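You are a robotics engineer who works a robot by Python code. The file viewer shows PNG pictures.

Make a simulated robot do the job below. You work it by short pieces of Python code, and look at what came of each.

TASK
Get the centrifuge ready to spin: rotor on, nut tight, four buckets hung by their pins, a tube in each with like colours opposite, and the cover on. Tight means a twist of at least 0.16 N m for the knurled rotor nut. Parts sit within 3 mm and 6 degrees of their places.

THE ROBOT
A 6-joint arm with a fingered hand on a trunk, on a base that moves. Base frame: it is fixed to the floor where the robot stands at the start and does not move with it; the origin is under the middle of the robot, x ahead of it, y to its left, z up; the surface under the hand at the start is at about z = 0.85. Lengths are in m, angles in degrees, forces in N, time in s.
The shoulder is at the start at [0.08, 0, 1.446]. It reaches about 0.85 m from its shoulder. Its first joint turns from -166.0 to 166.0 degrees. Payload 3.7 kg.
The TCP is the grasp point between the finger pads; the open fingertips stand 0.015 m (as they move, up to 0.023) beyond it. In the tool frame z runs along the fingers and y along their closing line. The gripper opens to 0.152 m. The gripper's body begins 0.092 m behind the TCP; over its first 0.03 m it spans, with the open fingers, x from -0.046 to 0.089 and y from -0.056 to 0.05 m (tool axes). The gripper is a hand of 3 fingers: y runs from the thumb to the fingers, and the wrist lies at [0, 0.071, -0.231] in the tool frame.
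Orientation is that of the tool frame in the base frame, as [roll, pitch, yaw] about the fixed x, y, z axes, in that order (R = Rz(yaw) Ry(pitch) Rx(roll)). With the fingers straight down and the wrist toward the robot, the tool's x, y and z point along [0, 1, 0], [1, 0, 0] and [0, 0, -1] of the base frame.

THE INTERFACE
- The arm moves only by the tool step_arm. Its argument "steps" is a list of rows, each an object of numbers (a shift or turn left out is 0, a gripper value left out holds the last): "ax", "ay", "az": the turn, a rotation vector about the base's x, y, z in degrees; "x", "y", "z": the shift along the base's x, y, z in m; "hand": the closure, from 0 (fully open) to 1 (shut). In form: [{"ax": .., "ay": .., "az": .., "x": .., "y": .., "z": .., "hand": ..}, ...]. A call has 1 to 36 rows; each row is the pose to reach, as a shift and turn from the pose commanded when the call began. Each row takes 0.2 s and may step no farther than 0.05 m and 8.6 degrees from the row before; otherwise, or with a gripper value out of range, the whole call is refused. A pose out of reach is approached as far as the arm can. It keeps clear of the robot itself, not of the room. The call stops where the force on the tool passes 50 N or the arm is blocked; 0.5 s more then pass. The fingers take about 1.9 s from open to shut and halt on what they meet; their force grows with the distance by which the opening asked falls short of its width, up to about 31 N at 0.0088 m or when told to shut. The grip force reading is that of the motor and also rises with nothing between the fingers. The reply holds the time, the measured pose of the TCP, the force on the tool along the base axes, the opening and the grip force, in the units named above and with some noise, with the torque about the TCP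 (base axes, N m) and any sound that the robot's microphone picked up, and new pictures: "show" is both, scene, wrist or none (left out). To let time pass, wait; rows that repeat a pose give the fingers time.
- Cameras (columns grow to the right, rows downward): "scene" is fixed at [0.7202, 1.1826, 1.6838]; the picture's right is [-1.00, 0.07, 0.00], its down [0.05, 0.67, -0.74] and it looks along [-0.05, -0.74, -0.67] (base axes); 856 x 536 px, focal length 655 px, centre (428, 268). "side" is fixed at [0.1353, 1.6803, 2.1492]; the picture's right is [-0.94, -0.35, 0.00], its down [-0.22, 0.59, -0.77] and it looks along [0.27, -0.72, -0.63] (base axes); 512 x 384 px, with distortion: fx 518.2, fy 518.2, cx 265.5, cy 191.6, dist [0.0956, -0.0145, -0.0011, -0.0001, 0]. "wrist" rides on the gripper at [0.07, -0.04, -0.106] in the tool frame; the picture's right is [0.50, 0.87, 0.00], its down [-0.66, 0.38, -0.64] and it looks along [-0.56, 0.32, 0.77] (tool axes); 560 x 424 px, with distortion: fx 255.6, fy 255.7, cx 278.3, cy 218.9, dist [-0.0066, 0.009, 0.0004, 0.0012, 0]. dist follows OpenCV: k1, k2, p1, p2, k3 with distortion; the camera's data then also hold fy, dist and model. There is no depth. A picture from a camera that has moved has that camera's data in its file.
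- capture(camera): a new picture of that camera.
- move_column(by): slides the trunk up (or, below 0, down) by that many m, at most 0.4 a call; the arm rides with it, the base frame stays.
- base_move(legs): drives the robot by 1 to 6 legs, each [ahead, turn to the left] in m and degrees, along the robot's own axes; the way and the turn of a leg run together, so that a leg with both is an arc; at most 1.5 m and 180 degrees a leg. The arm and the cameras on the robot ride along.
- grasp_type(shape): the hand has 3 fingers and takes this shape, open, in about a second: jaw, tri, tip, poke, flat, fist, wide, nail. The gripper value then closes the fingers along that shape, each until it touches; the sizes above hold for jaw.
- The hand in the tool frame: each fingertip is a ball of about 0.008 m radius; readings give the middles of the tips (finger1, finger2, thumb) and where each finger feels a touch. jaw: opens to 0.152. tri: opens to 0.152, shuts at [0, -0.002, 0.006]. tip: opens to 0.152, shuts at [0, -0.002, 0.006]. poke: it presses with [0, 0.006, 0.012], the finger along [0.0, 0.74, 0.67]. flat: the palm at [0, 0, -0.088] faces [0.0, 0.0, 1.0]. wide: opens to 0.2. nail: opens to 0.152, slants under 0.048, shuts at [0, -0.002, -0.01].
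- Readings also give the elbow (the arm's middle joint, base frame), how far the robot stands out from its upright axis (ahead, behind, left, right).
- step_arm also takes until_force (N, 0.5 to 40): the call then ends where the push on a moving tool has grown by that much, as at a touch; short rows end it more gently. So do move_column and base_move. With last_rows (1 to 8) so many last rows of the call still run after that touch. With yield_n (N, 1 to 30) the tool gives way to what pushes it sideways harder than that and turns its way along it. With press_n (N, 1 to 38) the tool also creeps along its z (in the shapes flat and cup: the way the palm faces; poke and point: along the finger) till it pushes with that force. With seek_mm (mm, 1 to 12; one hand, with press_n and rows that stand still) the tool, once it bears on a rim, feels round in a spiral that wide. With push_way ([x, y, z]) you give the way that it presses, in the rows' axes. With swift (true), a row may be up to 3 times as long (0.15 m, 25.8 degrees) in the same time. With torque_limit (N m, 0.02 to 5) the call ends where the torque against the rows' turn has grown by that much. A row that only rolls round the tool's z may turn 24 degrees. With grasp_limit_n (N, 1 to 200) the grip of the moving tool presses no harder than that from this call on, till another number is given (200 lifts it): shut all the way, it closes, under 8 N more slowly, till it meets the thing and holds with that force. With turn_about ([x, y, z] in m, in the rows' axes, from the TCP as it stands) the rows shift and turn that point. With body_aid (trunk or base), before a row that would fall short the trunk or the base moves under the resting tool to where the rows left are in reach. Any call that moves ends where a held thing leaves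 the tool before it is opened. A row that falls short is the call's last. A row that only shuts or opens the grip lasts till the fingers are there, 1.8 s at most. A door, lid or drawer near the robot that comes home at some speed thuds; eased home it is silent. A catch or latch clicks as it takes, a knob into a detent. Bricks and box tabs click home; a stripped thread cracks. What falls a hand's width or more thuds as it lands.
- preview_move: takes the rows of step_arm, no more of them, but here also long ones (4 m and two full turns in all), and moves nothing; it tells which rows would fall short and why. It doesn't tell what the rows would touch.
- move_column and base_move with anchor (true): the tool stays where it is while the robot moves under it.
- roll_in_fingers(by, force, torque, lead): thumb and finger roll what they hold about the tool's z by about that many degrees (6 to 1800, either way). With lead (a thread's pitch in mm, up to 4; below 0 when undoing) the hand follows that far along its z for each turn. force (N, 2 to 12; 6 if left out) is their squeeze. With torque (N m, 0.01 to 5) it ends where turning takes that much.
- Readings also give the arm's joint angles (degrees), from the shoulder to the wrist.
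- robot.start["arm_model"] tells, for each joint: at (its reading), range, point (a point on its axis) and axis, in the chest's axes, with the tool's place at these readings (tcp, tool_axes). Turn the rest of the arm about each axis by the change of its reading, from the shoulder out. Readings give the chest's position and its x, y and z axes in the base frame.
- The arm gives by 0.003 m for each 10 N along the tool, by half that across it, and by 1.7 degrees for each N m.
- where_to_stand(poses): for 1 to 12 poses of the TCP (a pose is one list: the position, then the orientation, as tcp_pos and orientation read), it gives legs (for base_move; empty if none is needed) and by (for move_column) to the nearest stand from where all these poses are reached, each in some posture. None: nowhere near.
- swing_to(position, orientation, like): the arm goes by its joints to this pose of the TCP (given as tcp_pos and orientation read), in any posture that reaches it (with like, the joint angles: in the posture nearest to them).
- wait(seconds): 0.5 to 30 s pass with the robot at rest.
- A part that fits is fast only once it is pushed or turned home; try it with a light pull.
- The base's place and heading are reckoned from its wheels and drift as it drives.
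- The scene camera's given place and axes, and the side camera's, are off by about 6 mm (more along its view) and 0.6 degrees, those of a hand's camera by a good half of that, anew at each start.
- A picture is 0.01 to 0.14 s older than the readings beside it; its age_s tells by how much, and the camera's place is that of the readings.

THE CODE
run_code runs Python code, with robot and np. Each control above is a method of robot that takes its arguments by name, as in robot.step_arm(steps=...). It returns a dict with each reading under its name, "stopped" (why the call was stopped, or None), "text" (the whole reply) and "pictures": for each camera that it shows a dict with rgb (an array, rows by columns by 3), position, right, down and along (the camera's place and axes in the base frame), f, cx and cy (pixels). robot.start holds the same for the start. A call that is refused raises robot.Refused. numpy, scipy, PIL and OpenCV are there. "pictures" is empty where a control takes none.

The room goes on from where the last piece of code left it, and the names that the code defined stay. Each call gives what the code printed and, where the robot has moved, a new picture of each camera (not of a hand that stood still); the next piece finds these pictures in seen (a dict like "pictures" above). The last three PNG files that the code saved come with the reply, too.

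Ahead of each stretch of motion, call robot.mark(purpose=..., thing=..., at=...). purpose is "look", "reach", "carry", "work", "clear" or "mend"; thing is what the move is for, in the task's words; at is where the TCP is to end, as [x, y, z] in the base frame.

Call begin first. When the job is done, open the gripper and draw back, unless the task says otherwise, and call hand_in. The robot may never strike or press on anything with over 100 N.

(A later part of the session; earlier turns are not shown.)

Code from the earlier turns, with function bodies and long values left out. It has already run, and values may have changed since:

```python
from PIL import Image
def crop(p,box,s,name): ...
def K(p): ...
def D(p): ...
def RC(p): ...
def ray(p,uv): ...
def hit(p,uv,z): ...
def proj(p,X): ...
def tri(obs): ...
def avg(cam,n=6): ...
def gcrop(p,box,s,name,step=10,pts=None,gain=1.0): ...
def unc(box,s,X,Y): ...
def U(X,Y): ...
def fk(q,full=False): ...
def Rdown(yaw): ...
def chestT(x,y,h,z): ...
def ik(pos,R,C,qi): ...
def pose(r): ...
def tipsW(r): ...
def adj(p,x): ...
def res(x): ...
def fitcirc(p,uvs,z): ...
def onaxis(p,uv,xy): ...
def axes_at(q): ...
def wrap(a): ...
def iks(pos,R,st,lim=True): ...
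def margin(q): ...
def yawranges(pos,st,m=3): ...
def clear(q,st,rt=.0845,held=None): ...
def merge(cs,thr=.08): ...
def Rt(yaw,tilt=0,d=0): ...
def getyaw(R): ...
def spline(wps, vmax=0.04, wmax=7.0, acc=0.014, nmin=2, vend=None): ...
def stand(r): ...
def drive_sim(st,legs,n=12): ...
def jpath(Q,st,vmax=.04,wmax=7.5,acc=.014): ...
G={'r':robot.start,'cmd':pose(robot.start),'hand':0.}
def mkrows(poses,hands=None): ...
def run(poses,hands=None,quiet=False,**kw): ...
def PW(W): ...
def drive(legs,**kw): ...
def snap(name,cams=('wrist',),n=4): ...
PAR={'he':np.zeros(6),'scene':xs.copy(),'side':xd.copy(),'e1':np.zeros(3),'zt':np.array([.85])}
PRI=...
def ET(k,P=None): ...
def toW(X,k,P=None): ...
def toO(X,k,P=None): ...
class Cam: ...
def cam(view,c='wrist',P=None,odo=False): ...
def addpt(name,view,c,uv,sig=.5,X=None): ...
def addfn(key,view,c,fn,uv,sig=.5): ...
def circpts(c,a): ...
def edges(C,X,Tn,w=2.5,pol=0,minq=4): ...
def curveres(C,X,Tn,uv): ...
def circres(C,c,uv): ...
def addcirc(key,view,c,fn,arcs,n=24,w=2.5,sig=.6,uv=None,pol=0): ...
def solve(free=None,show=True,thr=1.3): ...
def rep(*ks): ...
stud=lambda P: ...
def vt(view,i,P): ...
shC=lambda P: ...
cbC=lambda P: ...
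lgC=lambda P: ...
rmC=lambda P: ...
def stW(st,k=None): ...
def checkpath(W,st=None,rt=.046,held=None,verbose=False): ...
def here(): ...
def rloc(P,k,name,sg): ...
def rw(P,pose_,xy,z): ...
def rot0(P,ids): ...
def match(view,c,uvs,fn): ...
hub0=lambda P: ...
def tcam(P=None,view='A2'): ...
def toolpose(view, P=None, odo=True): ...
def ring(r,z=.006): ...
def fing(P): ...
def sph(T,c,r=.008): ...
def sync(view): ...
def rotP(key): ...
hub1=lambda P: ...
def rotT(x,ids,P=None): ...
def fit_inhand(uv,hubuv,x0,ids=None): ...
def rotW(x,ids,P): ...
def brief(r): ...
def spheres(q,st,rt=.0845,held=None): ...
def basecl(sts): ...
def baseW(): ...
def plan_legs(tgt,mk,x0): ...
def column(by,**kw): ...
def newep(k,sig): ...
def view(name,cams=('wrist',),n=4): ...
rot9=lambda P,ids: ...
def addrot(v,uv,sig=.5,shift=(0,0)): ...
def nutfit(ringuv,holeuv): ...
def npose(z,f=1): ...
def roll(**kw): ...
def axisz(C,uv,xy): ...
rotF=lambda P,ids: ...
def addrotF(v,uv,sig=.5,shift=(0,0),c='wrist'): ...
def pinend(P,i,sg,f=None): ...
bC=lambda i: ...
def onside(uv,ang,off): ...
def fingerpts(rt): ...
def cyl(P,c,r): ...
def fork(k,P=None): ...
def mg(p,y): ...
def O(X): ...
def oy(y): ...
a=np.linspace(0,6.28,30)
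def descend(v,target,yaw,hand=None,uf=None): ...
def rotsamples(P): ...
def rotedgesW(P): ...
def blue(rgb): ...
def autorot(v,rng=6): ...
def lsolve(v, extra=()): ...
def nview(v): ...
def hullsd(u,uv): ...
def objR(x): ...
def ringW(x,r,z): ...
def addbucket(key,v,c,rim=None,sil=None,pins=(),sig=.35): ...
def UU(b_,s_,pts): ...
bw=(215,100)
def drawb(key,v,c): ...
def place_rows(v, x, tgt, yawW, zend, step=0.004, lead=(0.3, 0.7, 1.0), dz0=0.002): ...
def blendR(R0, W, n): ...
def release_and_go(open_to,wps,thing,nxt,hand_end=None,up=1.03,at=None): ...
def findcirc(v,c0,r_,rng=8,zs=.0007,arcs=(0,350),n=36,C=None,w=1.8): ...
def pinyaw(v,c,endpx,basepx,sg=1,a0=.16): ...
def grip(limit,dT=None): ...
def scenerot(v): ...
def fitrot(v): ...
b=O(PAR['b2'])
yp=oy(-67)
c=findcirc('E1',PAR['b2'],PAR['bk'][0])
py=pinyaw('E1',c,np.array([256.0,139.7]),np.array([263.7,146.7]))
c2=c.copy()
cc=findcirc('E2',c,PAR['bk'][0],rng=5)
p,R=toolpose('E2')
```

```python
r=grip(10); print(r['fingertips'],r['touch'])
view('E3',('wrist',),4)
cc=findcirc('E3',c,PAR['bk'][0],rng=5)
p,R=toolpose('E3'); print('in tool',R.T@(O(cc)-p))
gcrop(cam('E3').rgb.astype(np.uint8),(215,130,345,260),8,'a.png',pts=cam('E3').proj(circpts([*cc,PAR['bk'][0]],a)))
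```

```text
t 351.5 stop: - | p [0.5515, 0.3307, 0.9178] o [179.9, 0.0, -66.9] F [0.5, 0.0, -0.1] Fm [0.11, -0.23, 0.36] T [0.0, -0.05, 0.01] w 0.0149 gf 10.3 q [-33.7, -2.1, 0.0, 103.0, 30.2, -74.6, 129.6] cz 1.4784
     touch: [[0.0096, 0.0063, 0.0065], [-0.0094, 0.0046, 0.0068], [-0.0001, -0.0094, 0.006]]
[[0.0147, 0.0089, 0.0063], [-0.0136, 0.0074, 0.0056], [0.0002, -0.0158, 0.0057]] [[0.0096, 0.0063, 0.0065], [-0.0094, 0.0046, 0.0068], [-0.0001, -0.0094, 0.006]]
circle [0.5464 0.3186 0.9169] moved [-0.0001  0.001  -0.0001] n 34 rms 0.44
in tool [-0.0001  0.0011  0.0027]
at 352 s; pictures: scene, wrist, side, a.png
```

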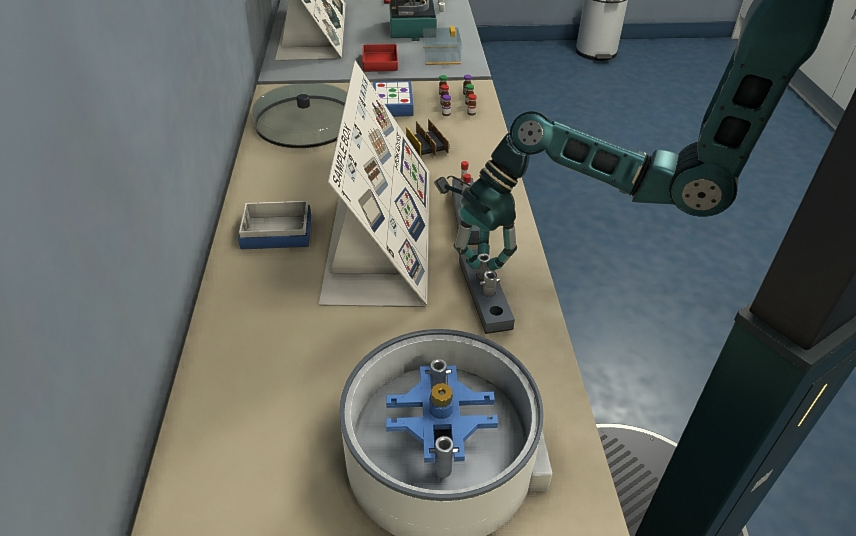

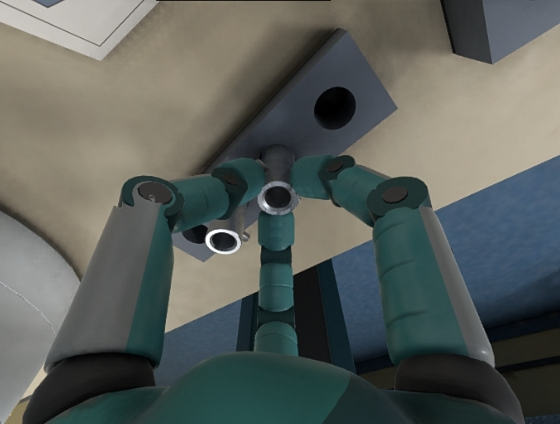

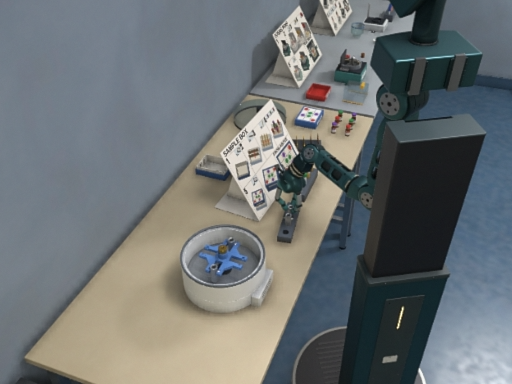

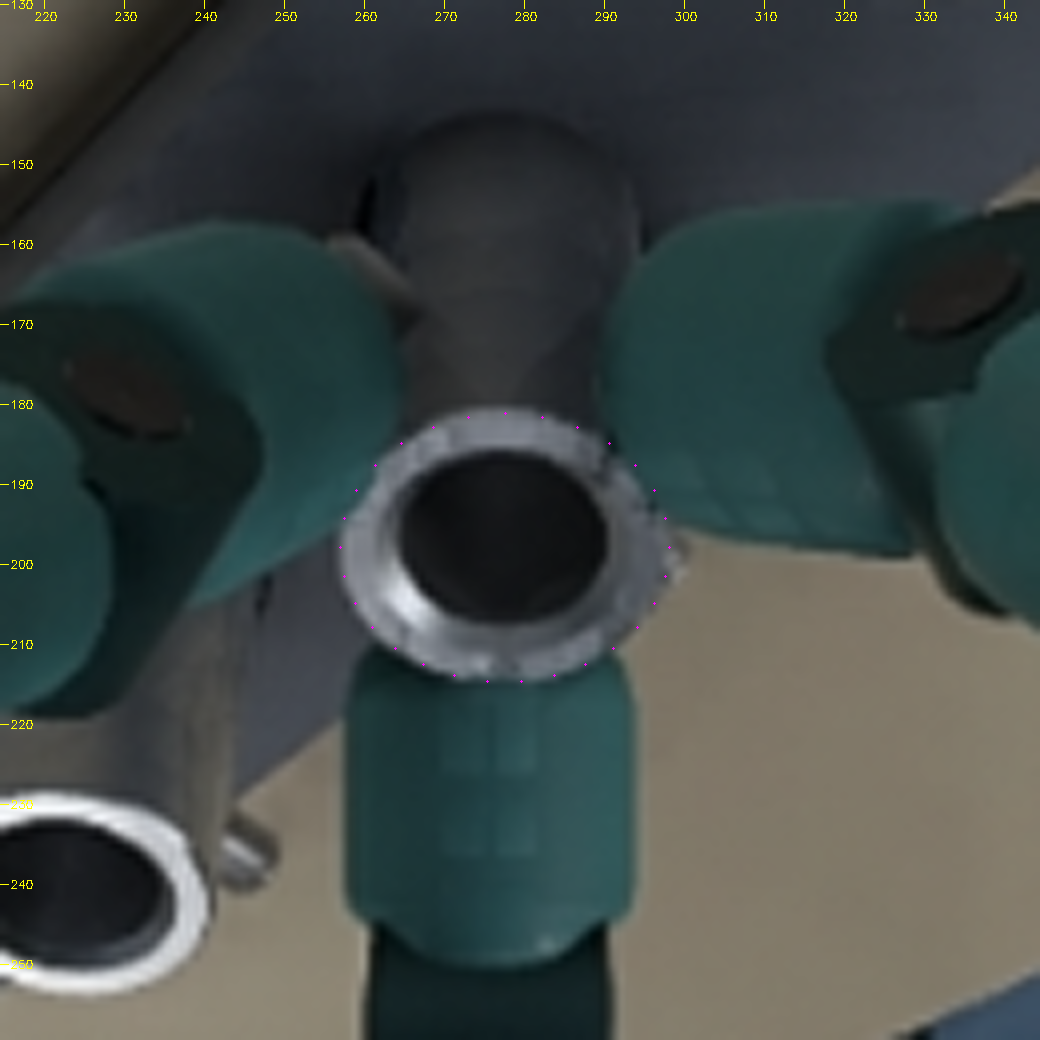

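```python
h=here(); f=O(fork(0)); yt=h[3]+(np.degrees(PAR['rF'][5])+90-np.degrees(py)); print(f,yt)
W=spline([h,(h[0],h[1],h[2]+.04,h[3]),(h[0]+.005,h[1]+.012,1.005,h[3]+6),(0.60,0.45,1.05,-38),(0.685,0.56,1.062,-8),(f[0],f[1]-.025,1.056,yt-4),(f[0],f[1],1.043,yt)],vmax=.04,acc=.008,vend=.007)
qs=checkpath(W,rt=.02,held=(.011,.02,.04,.055)); print(W.round(3)); print(qs[-1])
print(iks([f[0],f[1],.98],Rdown(yt),stand(G['r'])))
```

```text
[0.719  0.6823 0.9662] 14.442482823011233
19 rows; qmin [ -80.   -2.    0.   50.   30. -103.   99.] qmax [-33.  47.   0. 120.  40. -76. 137.] maxstep 9.0
{'table': (0.018, 'held'), 'bowl': (0.03, 'held'), 'stud': (0.045, 'held'), 'tubes': (0.05, 'fing'), 'rack': (-0.002, 'held')}
[[  0.55    0.33    0.925 -66.556   0.      0.   ]
 [  0.55    0.33    0.937 -66.556   0.      0.   ]
 [  0.55    0.33    0.956 -66.556   0.      0.   ]
 [  0.551   0.333   0.983 -64.687   0.      0.   ]
 [  0.557   0.346   1.011 -58.955   0.      0.   ]
 [  0.568   0.376   1.029 -52.307   0.      0.   ]
 [  0.582   0.41    1.041 -46.001   0.      0.   ]
 [  0.597   0.444   1.049 -39.396   0.      0.   ]
 [  0.614   0.471   1.053 -32.672   0.      0.   ]
 [  0.634   0.494   1.057 -25.948   0.      0.   ]
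 [  0.655   0.517   1.06  -19.224   0.      0.   ]
 [  0.674   0.541   1.062 -12.5     0.      0.   ]
 [  0.69    0.57    1.062  -5.776   0.      0.   ]
 [  0.705   0.602   1.061   0.593   0.      0.   ]
 [  0.715   0.63    1.059   5.761   0.      0.   ]
 [  0.719   0.654   1.056   9.791   0.      0.   ]
 [  0.719   0.67    1.051  12.468   0.      0.   ]
 [  0.719   0.679   1.045  13.88    0.      0.   ]
 [  0.719   0.682   1.043  14.442   0.      0.   ]]
[-79.6446  47.304    0.      50.4962  39.8373 -92.4599  99.2271]
[array([-79.6446,  50.8918,   0.    ,  29.1455,  40.7156, -78.8622,  87.7376])]
at 352 s; pictures: none, as the robot has not moved
```

```python
robot.mark(purpose='carry',thing='bucket',at=[float(f[0]),float(f[1]),.982])
r=run(PW(W)); print(r['fingertips'],r['touch'])
view('E4',('wrist','scene'),6); fitrot('E4')
gcrop(cam('E4').rgb.astype(np.uint8),(215,100,345,230),8,'a.png')
u=cam('E4','scene').proj(np.r_[fork(0)[:2],1.01])[0]; bs=(int(u[0])-45,int(u[1])-45); print(bs)
gcrop(cam('E4','scene').rgb.astype(np.uint8),(bs[0],bs[1],bs[0]+90,bs[1]+90),10,'b.png')
```

```text
t 355.7 stop: - | p [0.7194, 0.6838, 1.044] o [180.0, 0.3, 14.1] F [0.5, -0.6, -0.5] Fm None T [0.0, -0.02, -0.01] w 0.0152 gf 10.2 q [-79.9, 47.8, 0.0, 49.7, 39.7, -92.1, 99.6] cz 1.4785
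     touch: [[0.0105, 0.0062, 0.0063], [-0.0098, 0.0052, 0.0059], [-0.0003, -0.0092, 0.0062]]
[[0.0149, 0.0074, 0.0065], [-0.0136, 0.0074, 0.0056], [0.0003, -0.0151, 0.0054]] [[0.0105, 0.0062, 0.0063], [-0.0098, 0.0052, 0.0059], [-0.0003, -0.0092, 0.0062]]
rotor edges 105 shift [1. 2.] rms px 0.25 n [ 0.0006  0.0014 -0.     -0.0027 -0.0014  0.0062]
rotor [0.6564 0.6705 0.9662] yaw -1.82921322961569 n [ 0.0008  0.0011 -0.     -0.0021  0.0001  0.0009] scene edges 98
(347, 344)
at 356 s; pictures: scene, wrist, side, a.png, b.png
```

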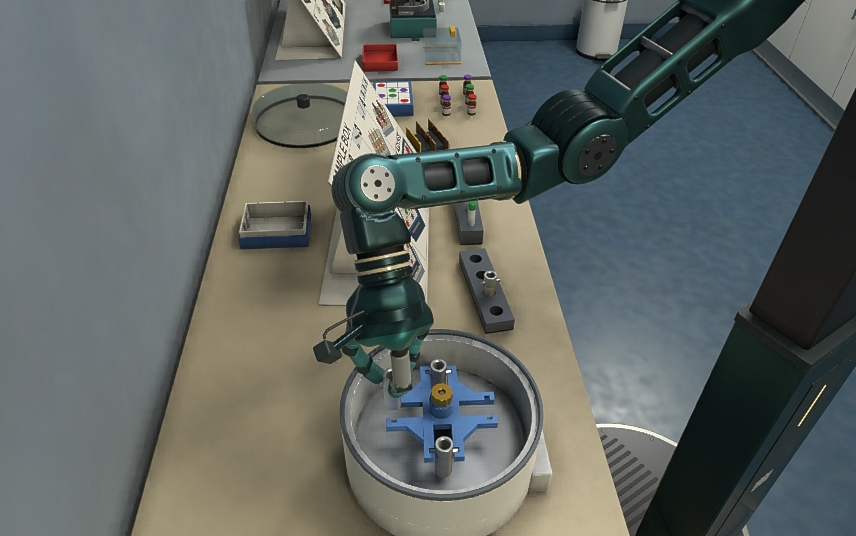

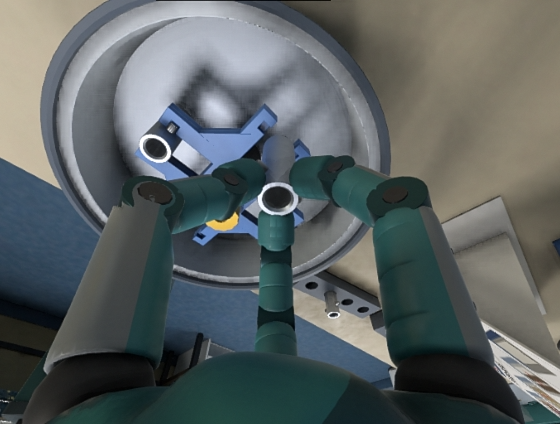

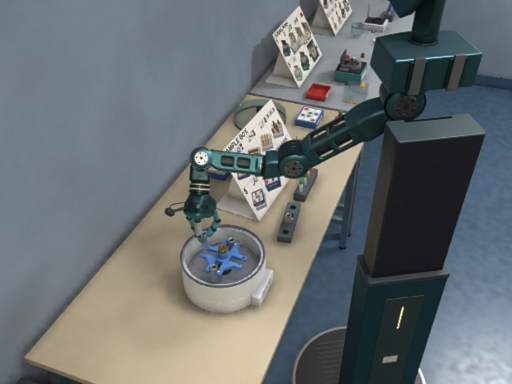

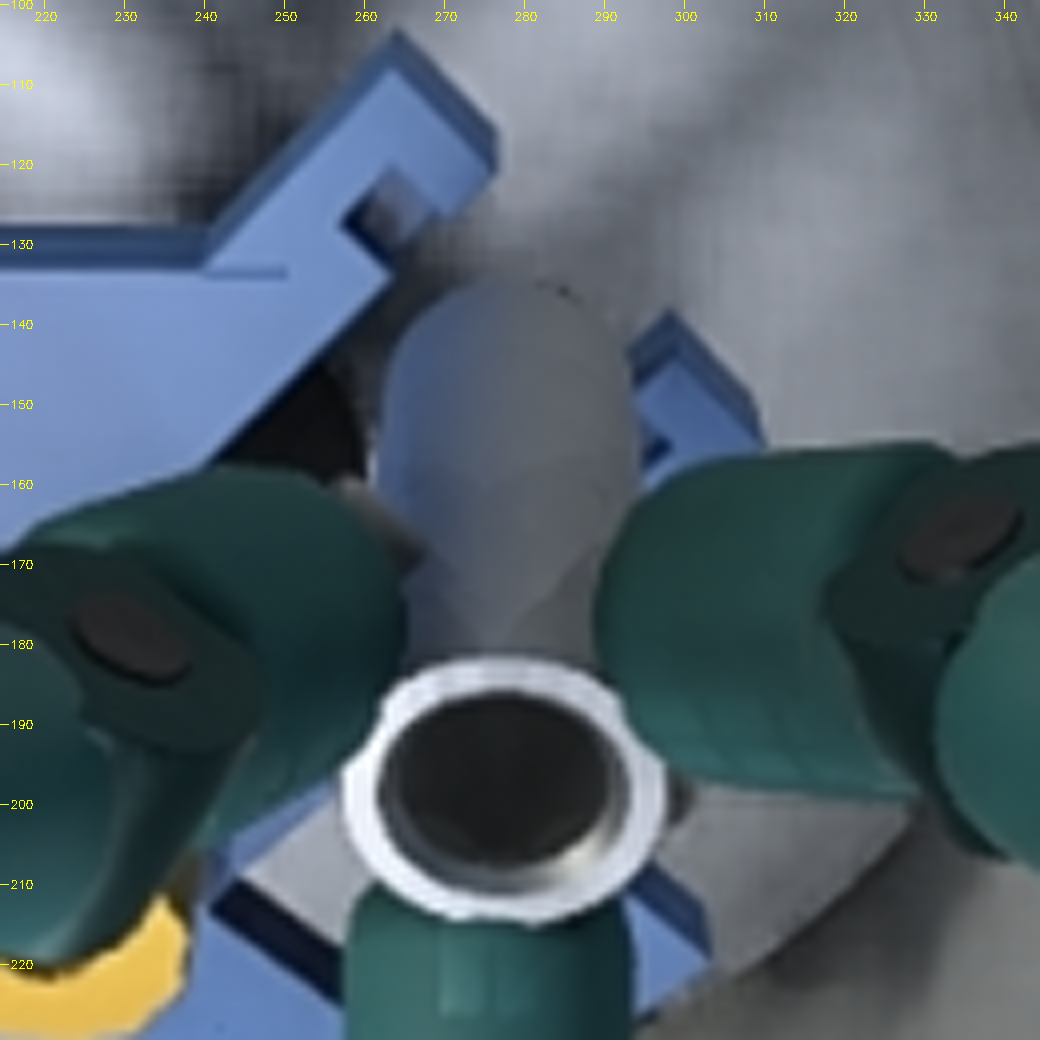

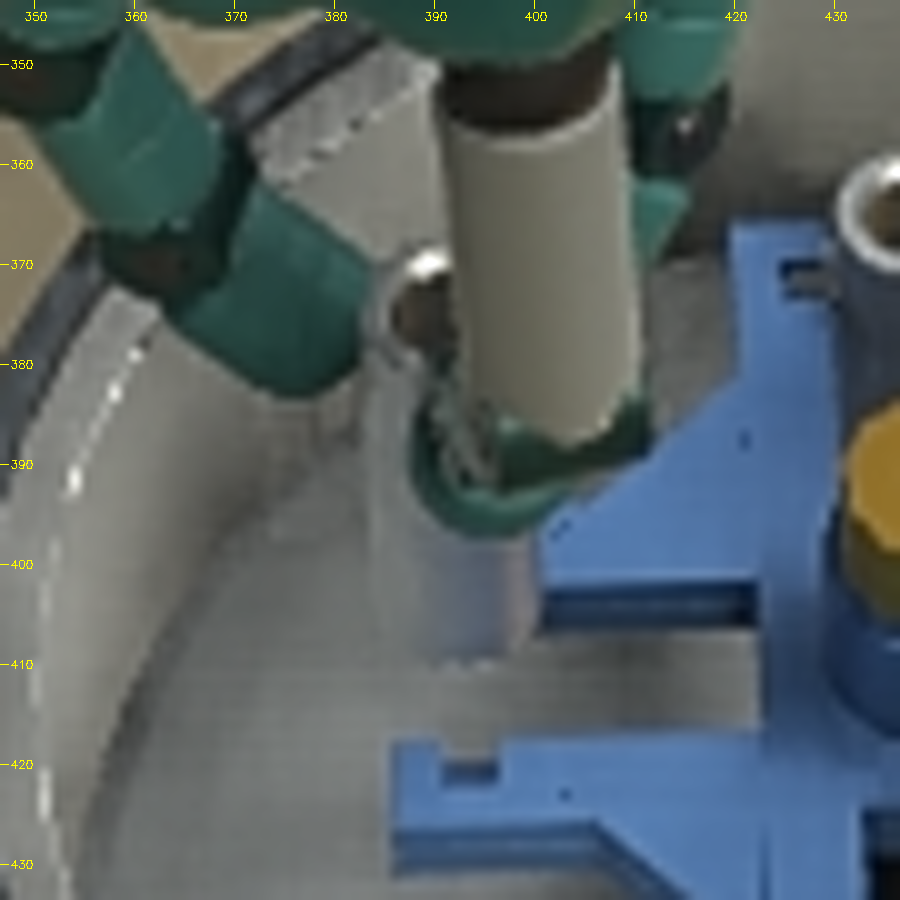

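```python
v='E4'; p,R=toolpose(v,odo=False)
# pin yaw carried over from the rack by the hand's turn
p3,R3=toolpose('E3',odo=False); ypin=py+np.radians(getyaw(R)-getyaw(R3)); print(np.degrees(ypin))
PAR['hb3']=np.r_[p+R@[0,.001,.0027],0,0,ypin]; PRI['hb3']=(PAR['hb3'].copy(),np.array([.003,.003,.002,.1,.1,.03]))
addbucket('hb3',v,'wrist',rim=UU(bw,8,[(500,657),(440,663),(560,664),(385,695),(612,693),(342,790),(666,795),(355,850),(650,855),(430,908),(530,924),(590,908)]),sil=UU(bw,8,[(500,281),(440,298),(570,292),(400,345),(615,325),(384,400),(632,380),(377,460),(638,450)]))
addbucket('hb3',v,'scene',rim=UU(bs,10,[(430,249),(362,310),(382,268)]),sil=UU(bs,10,[(364,450),(372,560),(540,560),(538,620),(460,668)]),sig=.45)
s=lsolve(v,['hb3','bL','rF']); x=PAR['hb3']; print(x[:3],np.degrees(x[3:]),G['sd'],PAR['bL'],fork(0),np.degrees(PAR['rF'][5]))
print('in tool',toolpose(v,odo=False)[1].T@(x[:3]-toolpose(v,odo=False)[0]))
```

```text
88.59477115724017
[0.719 0.67  1.041] [-0.6174 -0.2133 88.5768] {'n_E4': array([0.0003, 0.0004, 0.0004, 0.0018, 0.0017, 0.0017]), 'hb3': array([0.0002, 0.0004, 0.0005, 0.0043, 0.0042, 0.0297]), 'bL': array([0.0005]), 'rF': array([0.0001, 0.0002, 0.0002, 0.0019, 0.0018, 0.0019])} [0.06] [0.7184 0.6685 0.9662] -1.8283654298865326
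in tool [0.0001 0.0009 0.002 ]
at 356 s; pictures: none, as the robot has not moved
```

```python
def pinpts(x,pr=.0028):
    o=[]
    for sg in(1,-1):
        o+= [objR(x)@[sg*PAR['bk'][2],pr*np.cos(t),-PAR['bk'][1]+pr*np.sin(t)]+x[:3] for t in np.linspace(0,2*np.pi,20)]
        o+= [objR(x)@[sg*np.sqrt(PAR['bk'][0]**2-(pr*np.cos(t))**2),pr*np.cos(t),-PAR['bk'][1]+pr*np.sin(t)]+x[:3] for t in np.linspace(0,2*np.pi,20)]
    return np.array(o)
gcrop(cam(v).rgb.astype(np.uint8),(245,145,315,215),14,'a.png',pts=cam(v).proj(pinpts(x)),gain=1.4)
x1=np.r_[c2,0,0,py]
gcrop(cam('E1').rgb.astype(np.uint8),(240,120,310,190),14,'b.png',pts=cam('E1').proj(pinpts(x1)),gain=1.4)
```

```text
at 356 s; pictures: a.png, b.png
```

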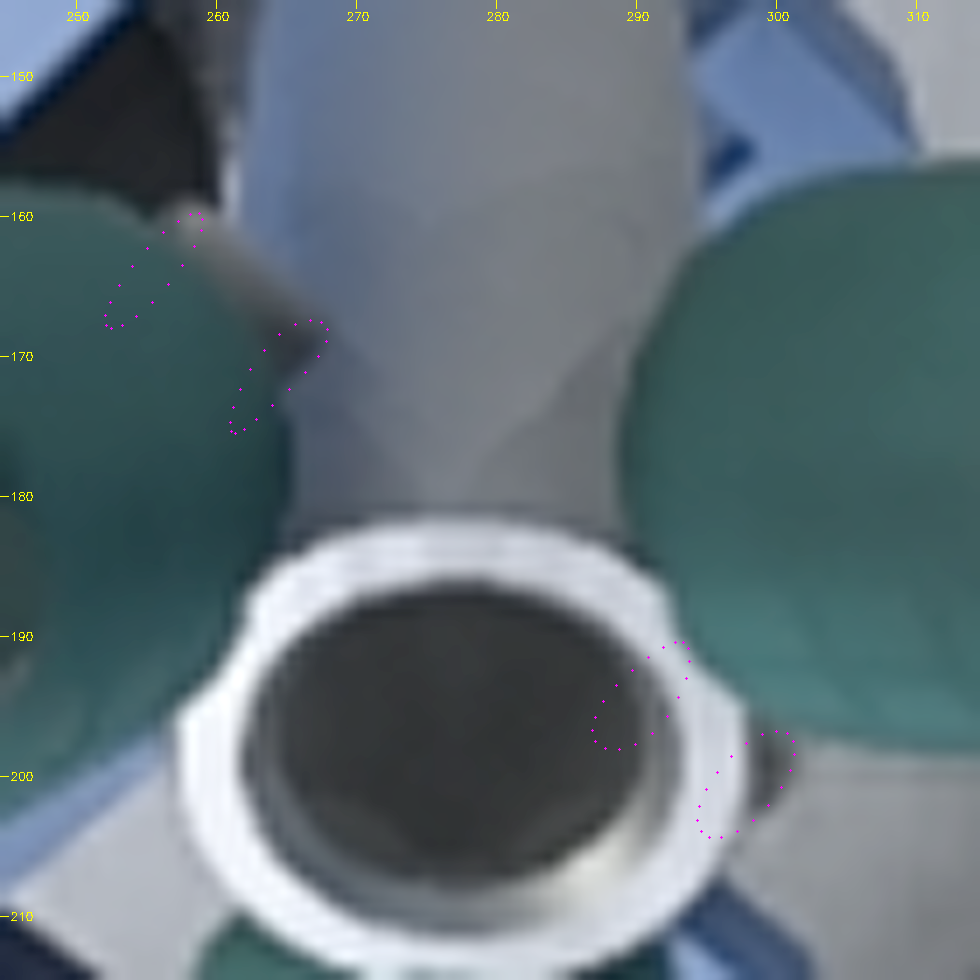

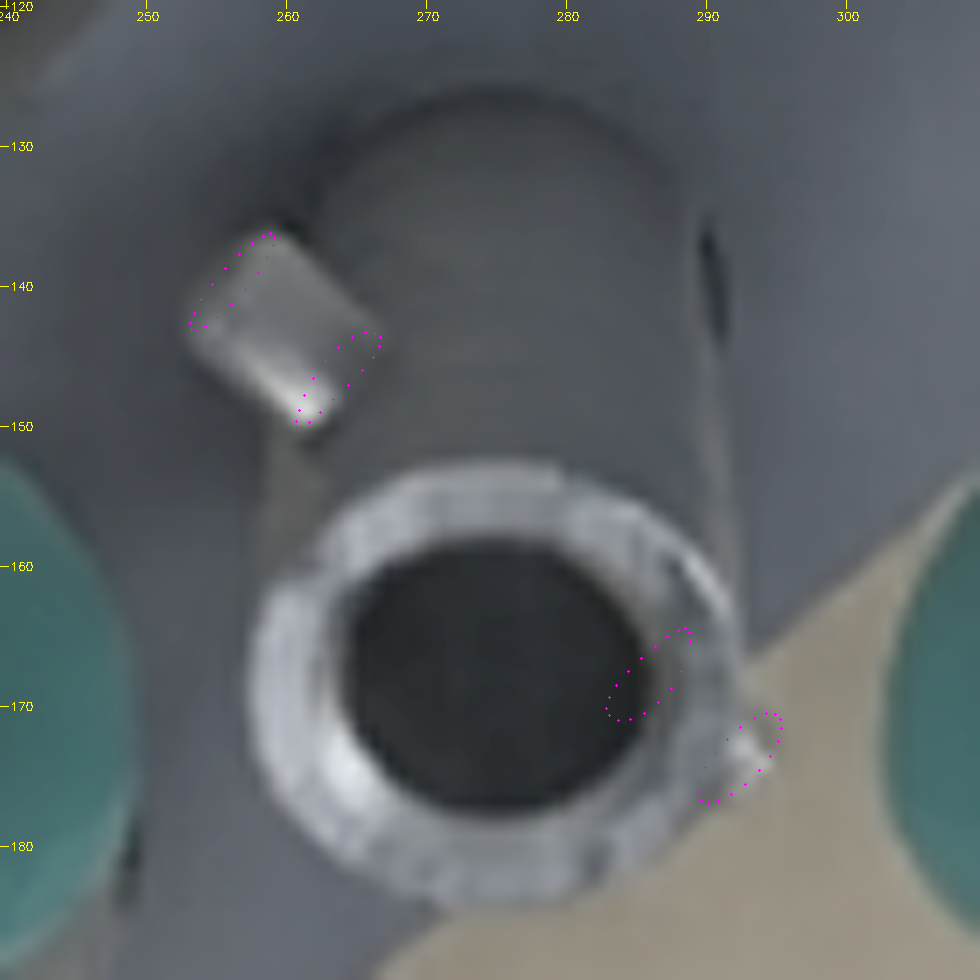

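```python
ps,rp=place_rows(v,x,fork(0),PAR['rF'][5]+np.pi/2,.9765)
pv=robot.preview_move(steps=mkrows(ps)); print(pv['text'][:400])
if 'short' not in pv['text'] or 'no row' in pv['text'].lower() or 'all' in pv['text'].lower():
    pass
```

```text
every row is in reach
fingertips at the last pose, as now bent (base frame): [[0.736, 0.678, 0.972], [0.708, 0.671, 0.972], [0.716, 0.697, 0.972]]
at 356 s; pictures: scene, wrist, side
```

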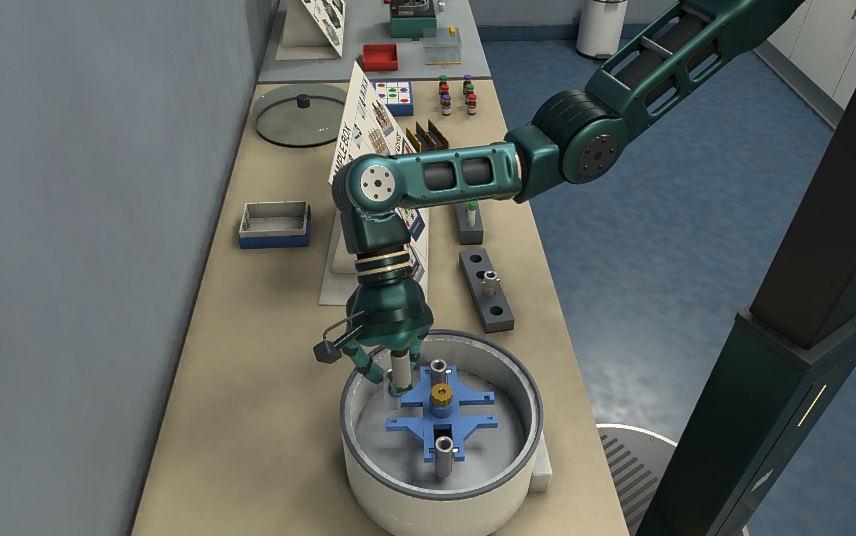

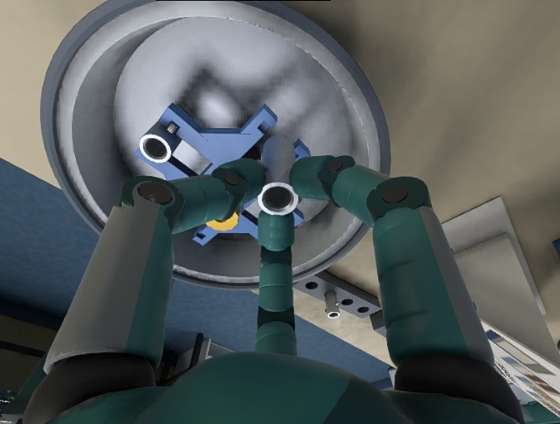

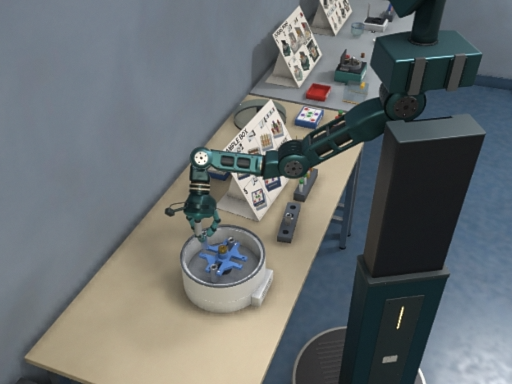

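```python
r=run(ps,until_force=2); print(r['fingertips'],r['touch'])
view('E5',('wrist','scene'),5)
gcrop(cam('E5').rgb.astype(np.uint8),(205,120,345,260),7,'a.png',gain=1.3)
gcrop(cam('E5','scene').rgb.astype(np.uint8),(350,365,440,455),10,'b.png')
```

```text
t 360.0 stop: stopped in row 18: the force on the tool changed by as much as was ask | p [0.7199, 0.6817, 0.9815] o [-179.7, 0.2, 14.1] F [0.4, -0.1, 0.7] Fm None T [0.01, 0.02, 0.01] w 0.016 gf 10.2 q [-79.6, 51.2, 0.0, 29.0, 41.1, -79.0, 88.0] cz 1.4784
     touch: [[0.0097, 0.0054, 0.0058], [-0.0089, 0.0059, 0.0067], [0.0, -0.0095, 0.0068]]
[[0.0149, 0.0088, 0.0055], [-0.0136, 0.0074, 0.0056], [0.0003, -0.0151, 0.0054]] [[0.0097, 0.0054, 0.0058], [-0.0089, 0.0059, 0.0067], [0.0, -0.0095, 0.0068]]
at 360 s; pictures: scene, wrist, side, a.png, b.png
```

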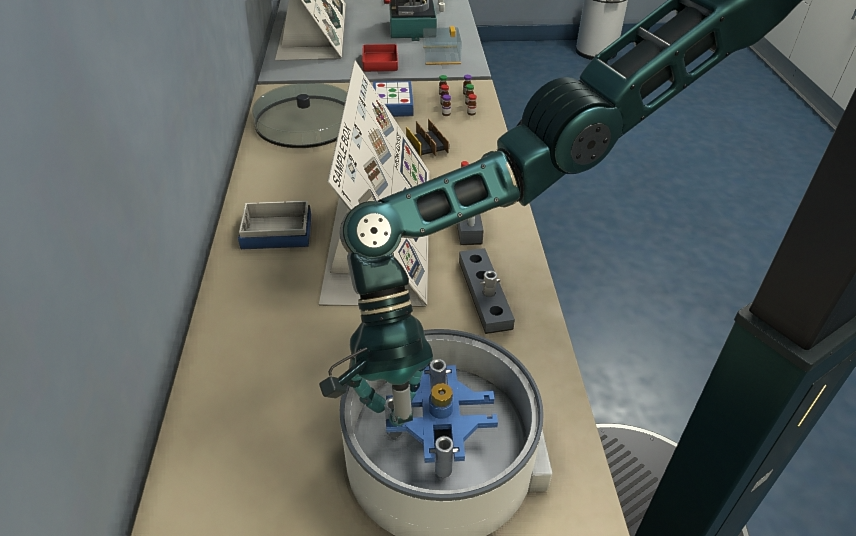

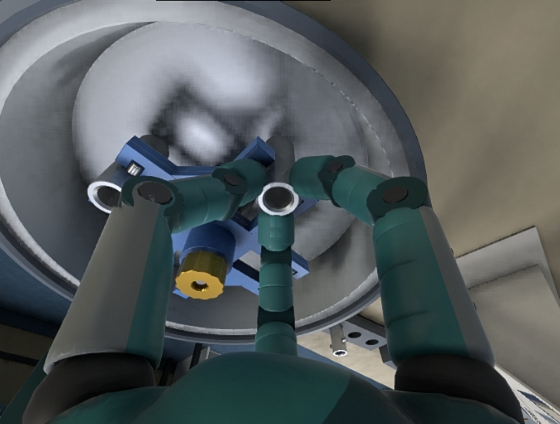

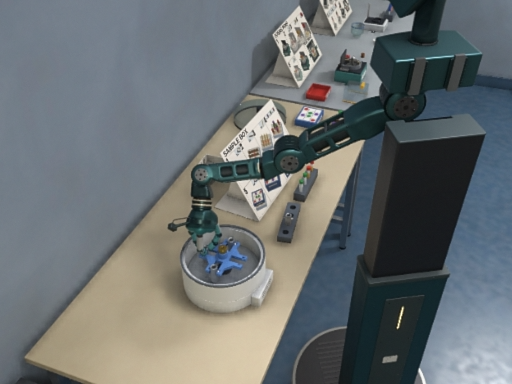

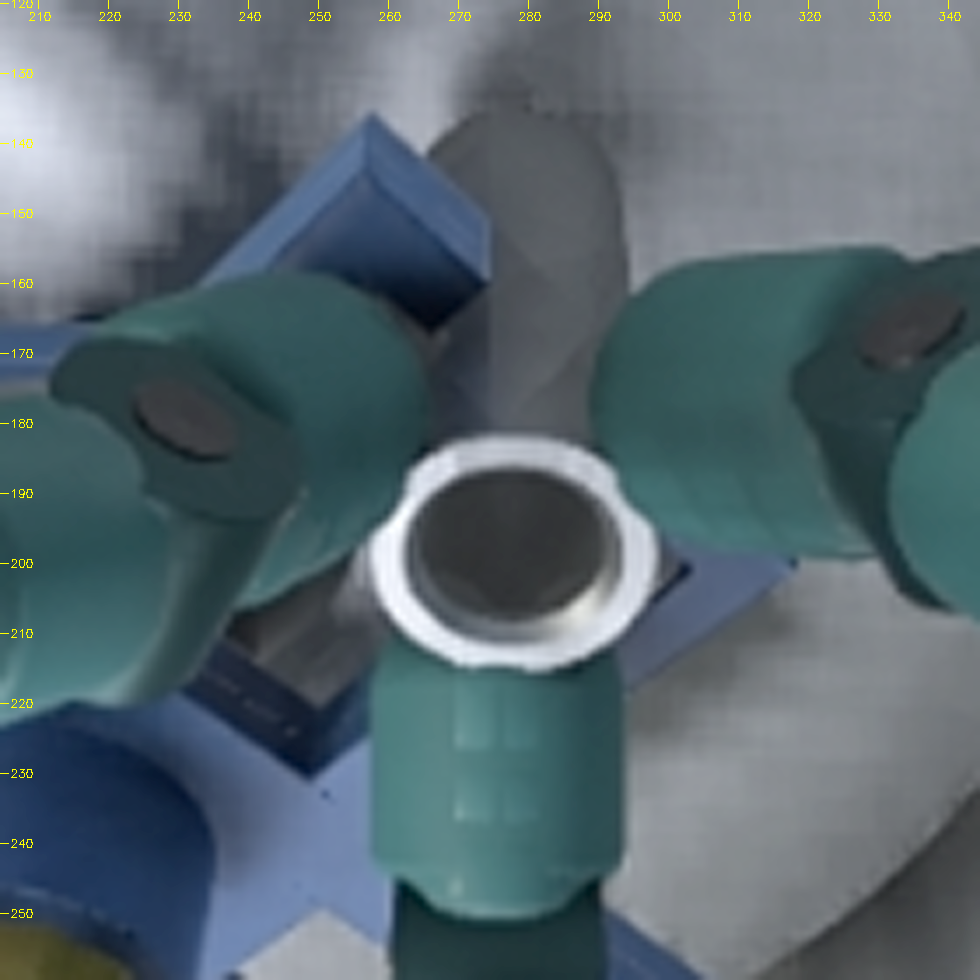

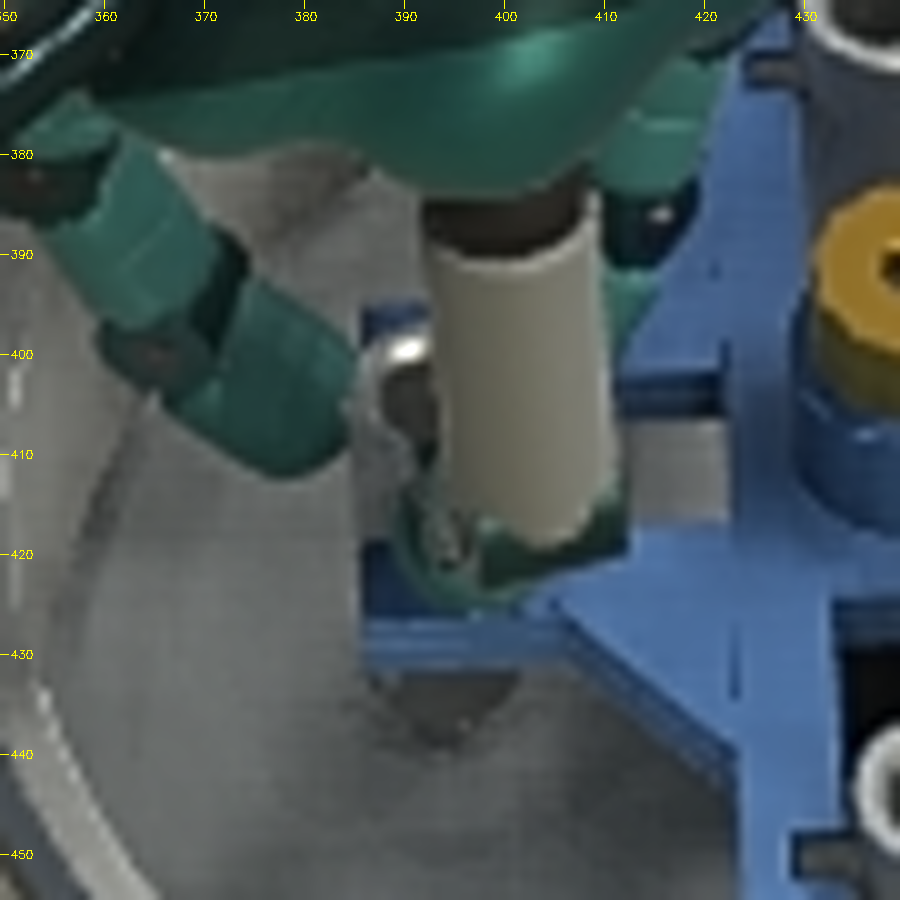

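```python
b=O(PAR['b3']); yp=oy(-85); print(b,yp,iks(b+[0,0,.003],Rdown(yp),stand(G['r'])))
r=release_and_go(.795,[(0.705,0.655,1.04,6),(0.63,0.53,1.04,-40),(b[0]+.012,b[1]+.028,.99,yp+6),(b[0],b[1],b[2]+.033,yp)],'bucket','bucket',.78,at=b)
view('E6',('wrist','scene'),5)
c=findcirc('E6',PAR['b3'],PAR['bk'][0])
gcrop(cam('E6').rgb.astype(np.uint8),(240,120,310,190),14,'a.png',pts=cam('E6').proj(np.vstack([circpts([*c,PAR['bk'][0]],a),pinpts(np.r_[c,0,0,py])])),gain=1.3)
gcrop(cam('E6','scene').rgb.astype(np.uint8),(370,340,520,490),6,'b.png')
```

```text
[0.5425 0.3764 0.9173] -84.55620810055517 [array([-45.6341,  -8.2577,   0.    , 109.1981,  13.9142, -63.2775, 158.4716])]
20 rows; qmin [-80.  -8.   0.  33.  13. -94.  90.] qmax [-46.  50.   0. 121.  40. -70. 161.] maxstep 14.0
{'bowl': (0.019, 'tip'), 'stud': (0.032, 'tip')}
t 366.5 stop: - | p [0.5422, 0.3764, 0.9497] o [-179.8, 0.0, -85.0] F [0.4, 0.1, 0.1] Fm None T [-0.02, -0.01, 0.03] w 0.0318 gf 0.0 q [-46.0, -7.9, 0.0, 115.3, 12.7, -69.1, 160.8] cz 1.4785
circle [0.5414 0.363  0.9175] moved [ 0.002  -0.0014  0.0002] n 35 rms 0.28
at 366 s; pictures: scene, wrist, side, a.png, b.png
```

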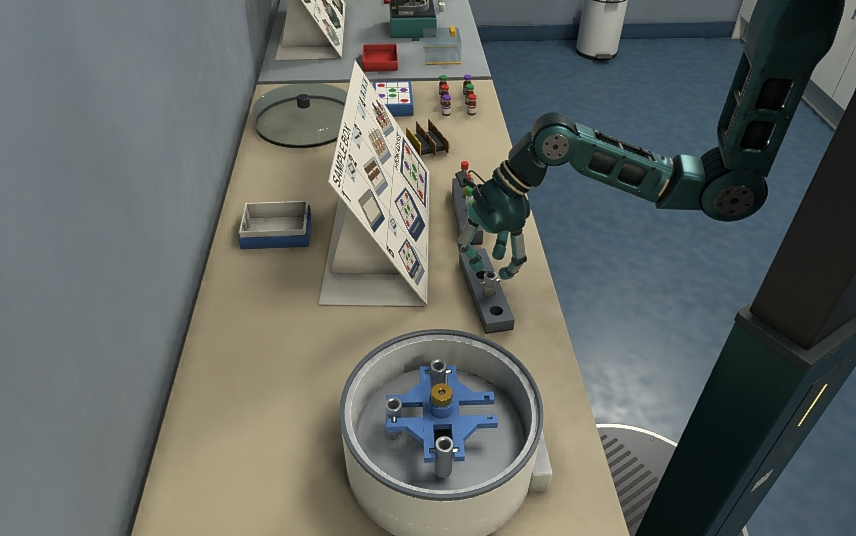

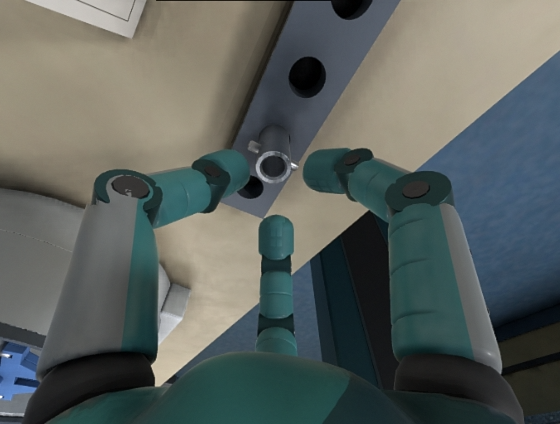

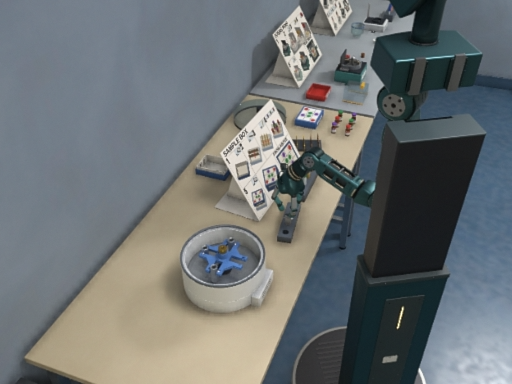

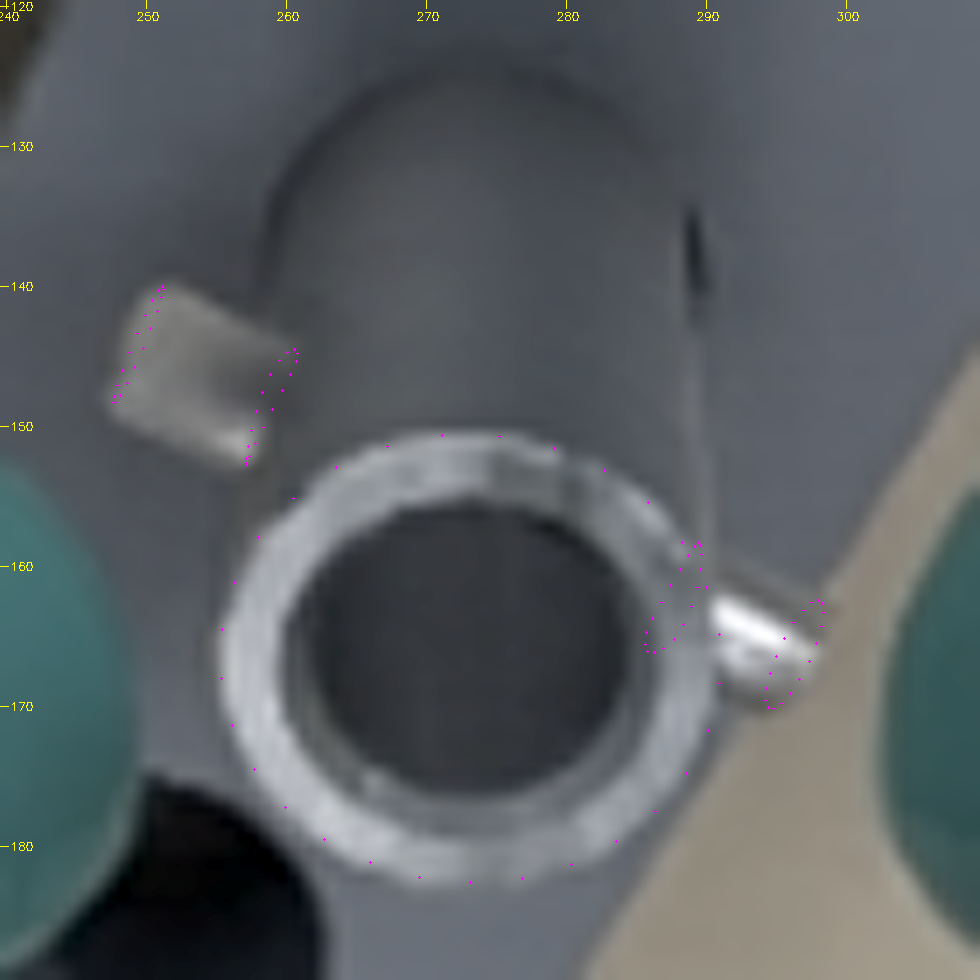

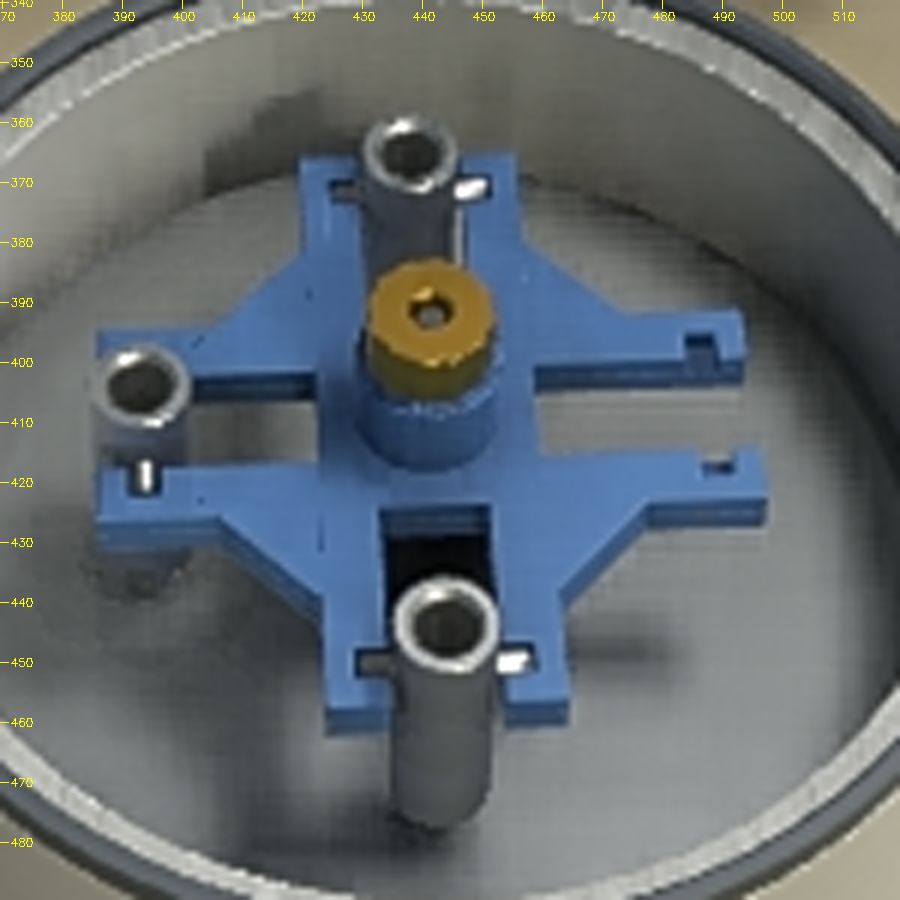

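```python
PAR['b3']=c.copy(); c3=c.copy()
r=descend('E6',O(c)+[0,0,.003],oy(-85))
view('E7',('wrist',),4)
cc=findcirc('E7',c,PAR['bk'][0],rng=5)
p,R=toolpose('E7'); d=R.T@(O(cc)-p); print('in tool',d)
if np.hypot(d[0],d[1])<.002 and d[2]>.0012:
    r=grip(10); print(r['fingertips'],r['touch'])
    view('E8',('wrist',),4)
    cc=findcirc('E8',c,PAR['bk'][0],rng=5); p,R=toolpose('E8'); print('in tool',R.T@(O(cc)-p))
    gcrop(cam('E8').rgb.astype(np.uint8),(235,140,325,230),11,'a.png',pts=cam('E8').proj(np.vstack([circpts([*cc,PAR['bk'][0]],a),pinpts(np.r_[cc,0,0,py])])),gain=1.3)
```

```text
t 367.9 stop: - | p [0.5449, 0.3761, 0.9208] o [-179.6, 0.4, -84.6] F [-0.1, -0.2, 0.5] Fm None T [-0.01, -0.01, 0.0] w 0.0318 gf 0.1 q [-45.4, -7.8, 0.0, 109.0, 14.6, -63.4, 158.2] cz 1.4785
circle [0.5415 0.3627 0.916 ] moved [ 0.0001 -0.0003 -0.0015] n 35 rms 0.38
in tool [-0.0003  0.0001  0.0032]
t 369.0 stop: - | p [0.5449, 0.3762, 0.9206] o [-179.6, 0.4, -84.6] F [0.2, 0.3, -0.3] Fm [0.24, -0.01, 0.25] T [-0.01, -0.02, 0.01] w 0.0189 gf 10.1 q [-45.4, -7.9, 0.0, 109.0, 14.5, -63.3, 158.2] cz 1.4784
     touch: [[0.011, 0.0051, 0.0057], [-0.0083, 0.0058, 0.0061], [0.0001, -0.01, 0.0055]]
[[0.0149, 0.0093, 0.005], [-0.0137, 0.0078, 0.0062], [0.0003, -0.0164, 0.0063]] [[0.011, 0.0051, 0.0057], [-0.0083, 0.0058, 0.0061], [0.0001, -0.01, 0.0055]]
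circle [0.5409 0.3617 0.9164] moved [-0.0004 -0.0013 -0.0011] n 30 rms 0.4
in tool [0.0007 0.0007 0.0026]
at 369 s; pictures: scene, wrist, side, a.png
```

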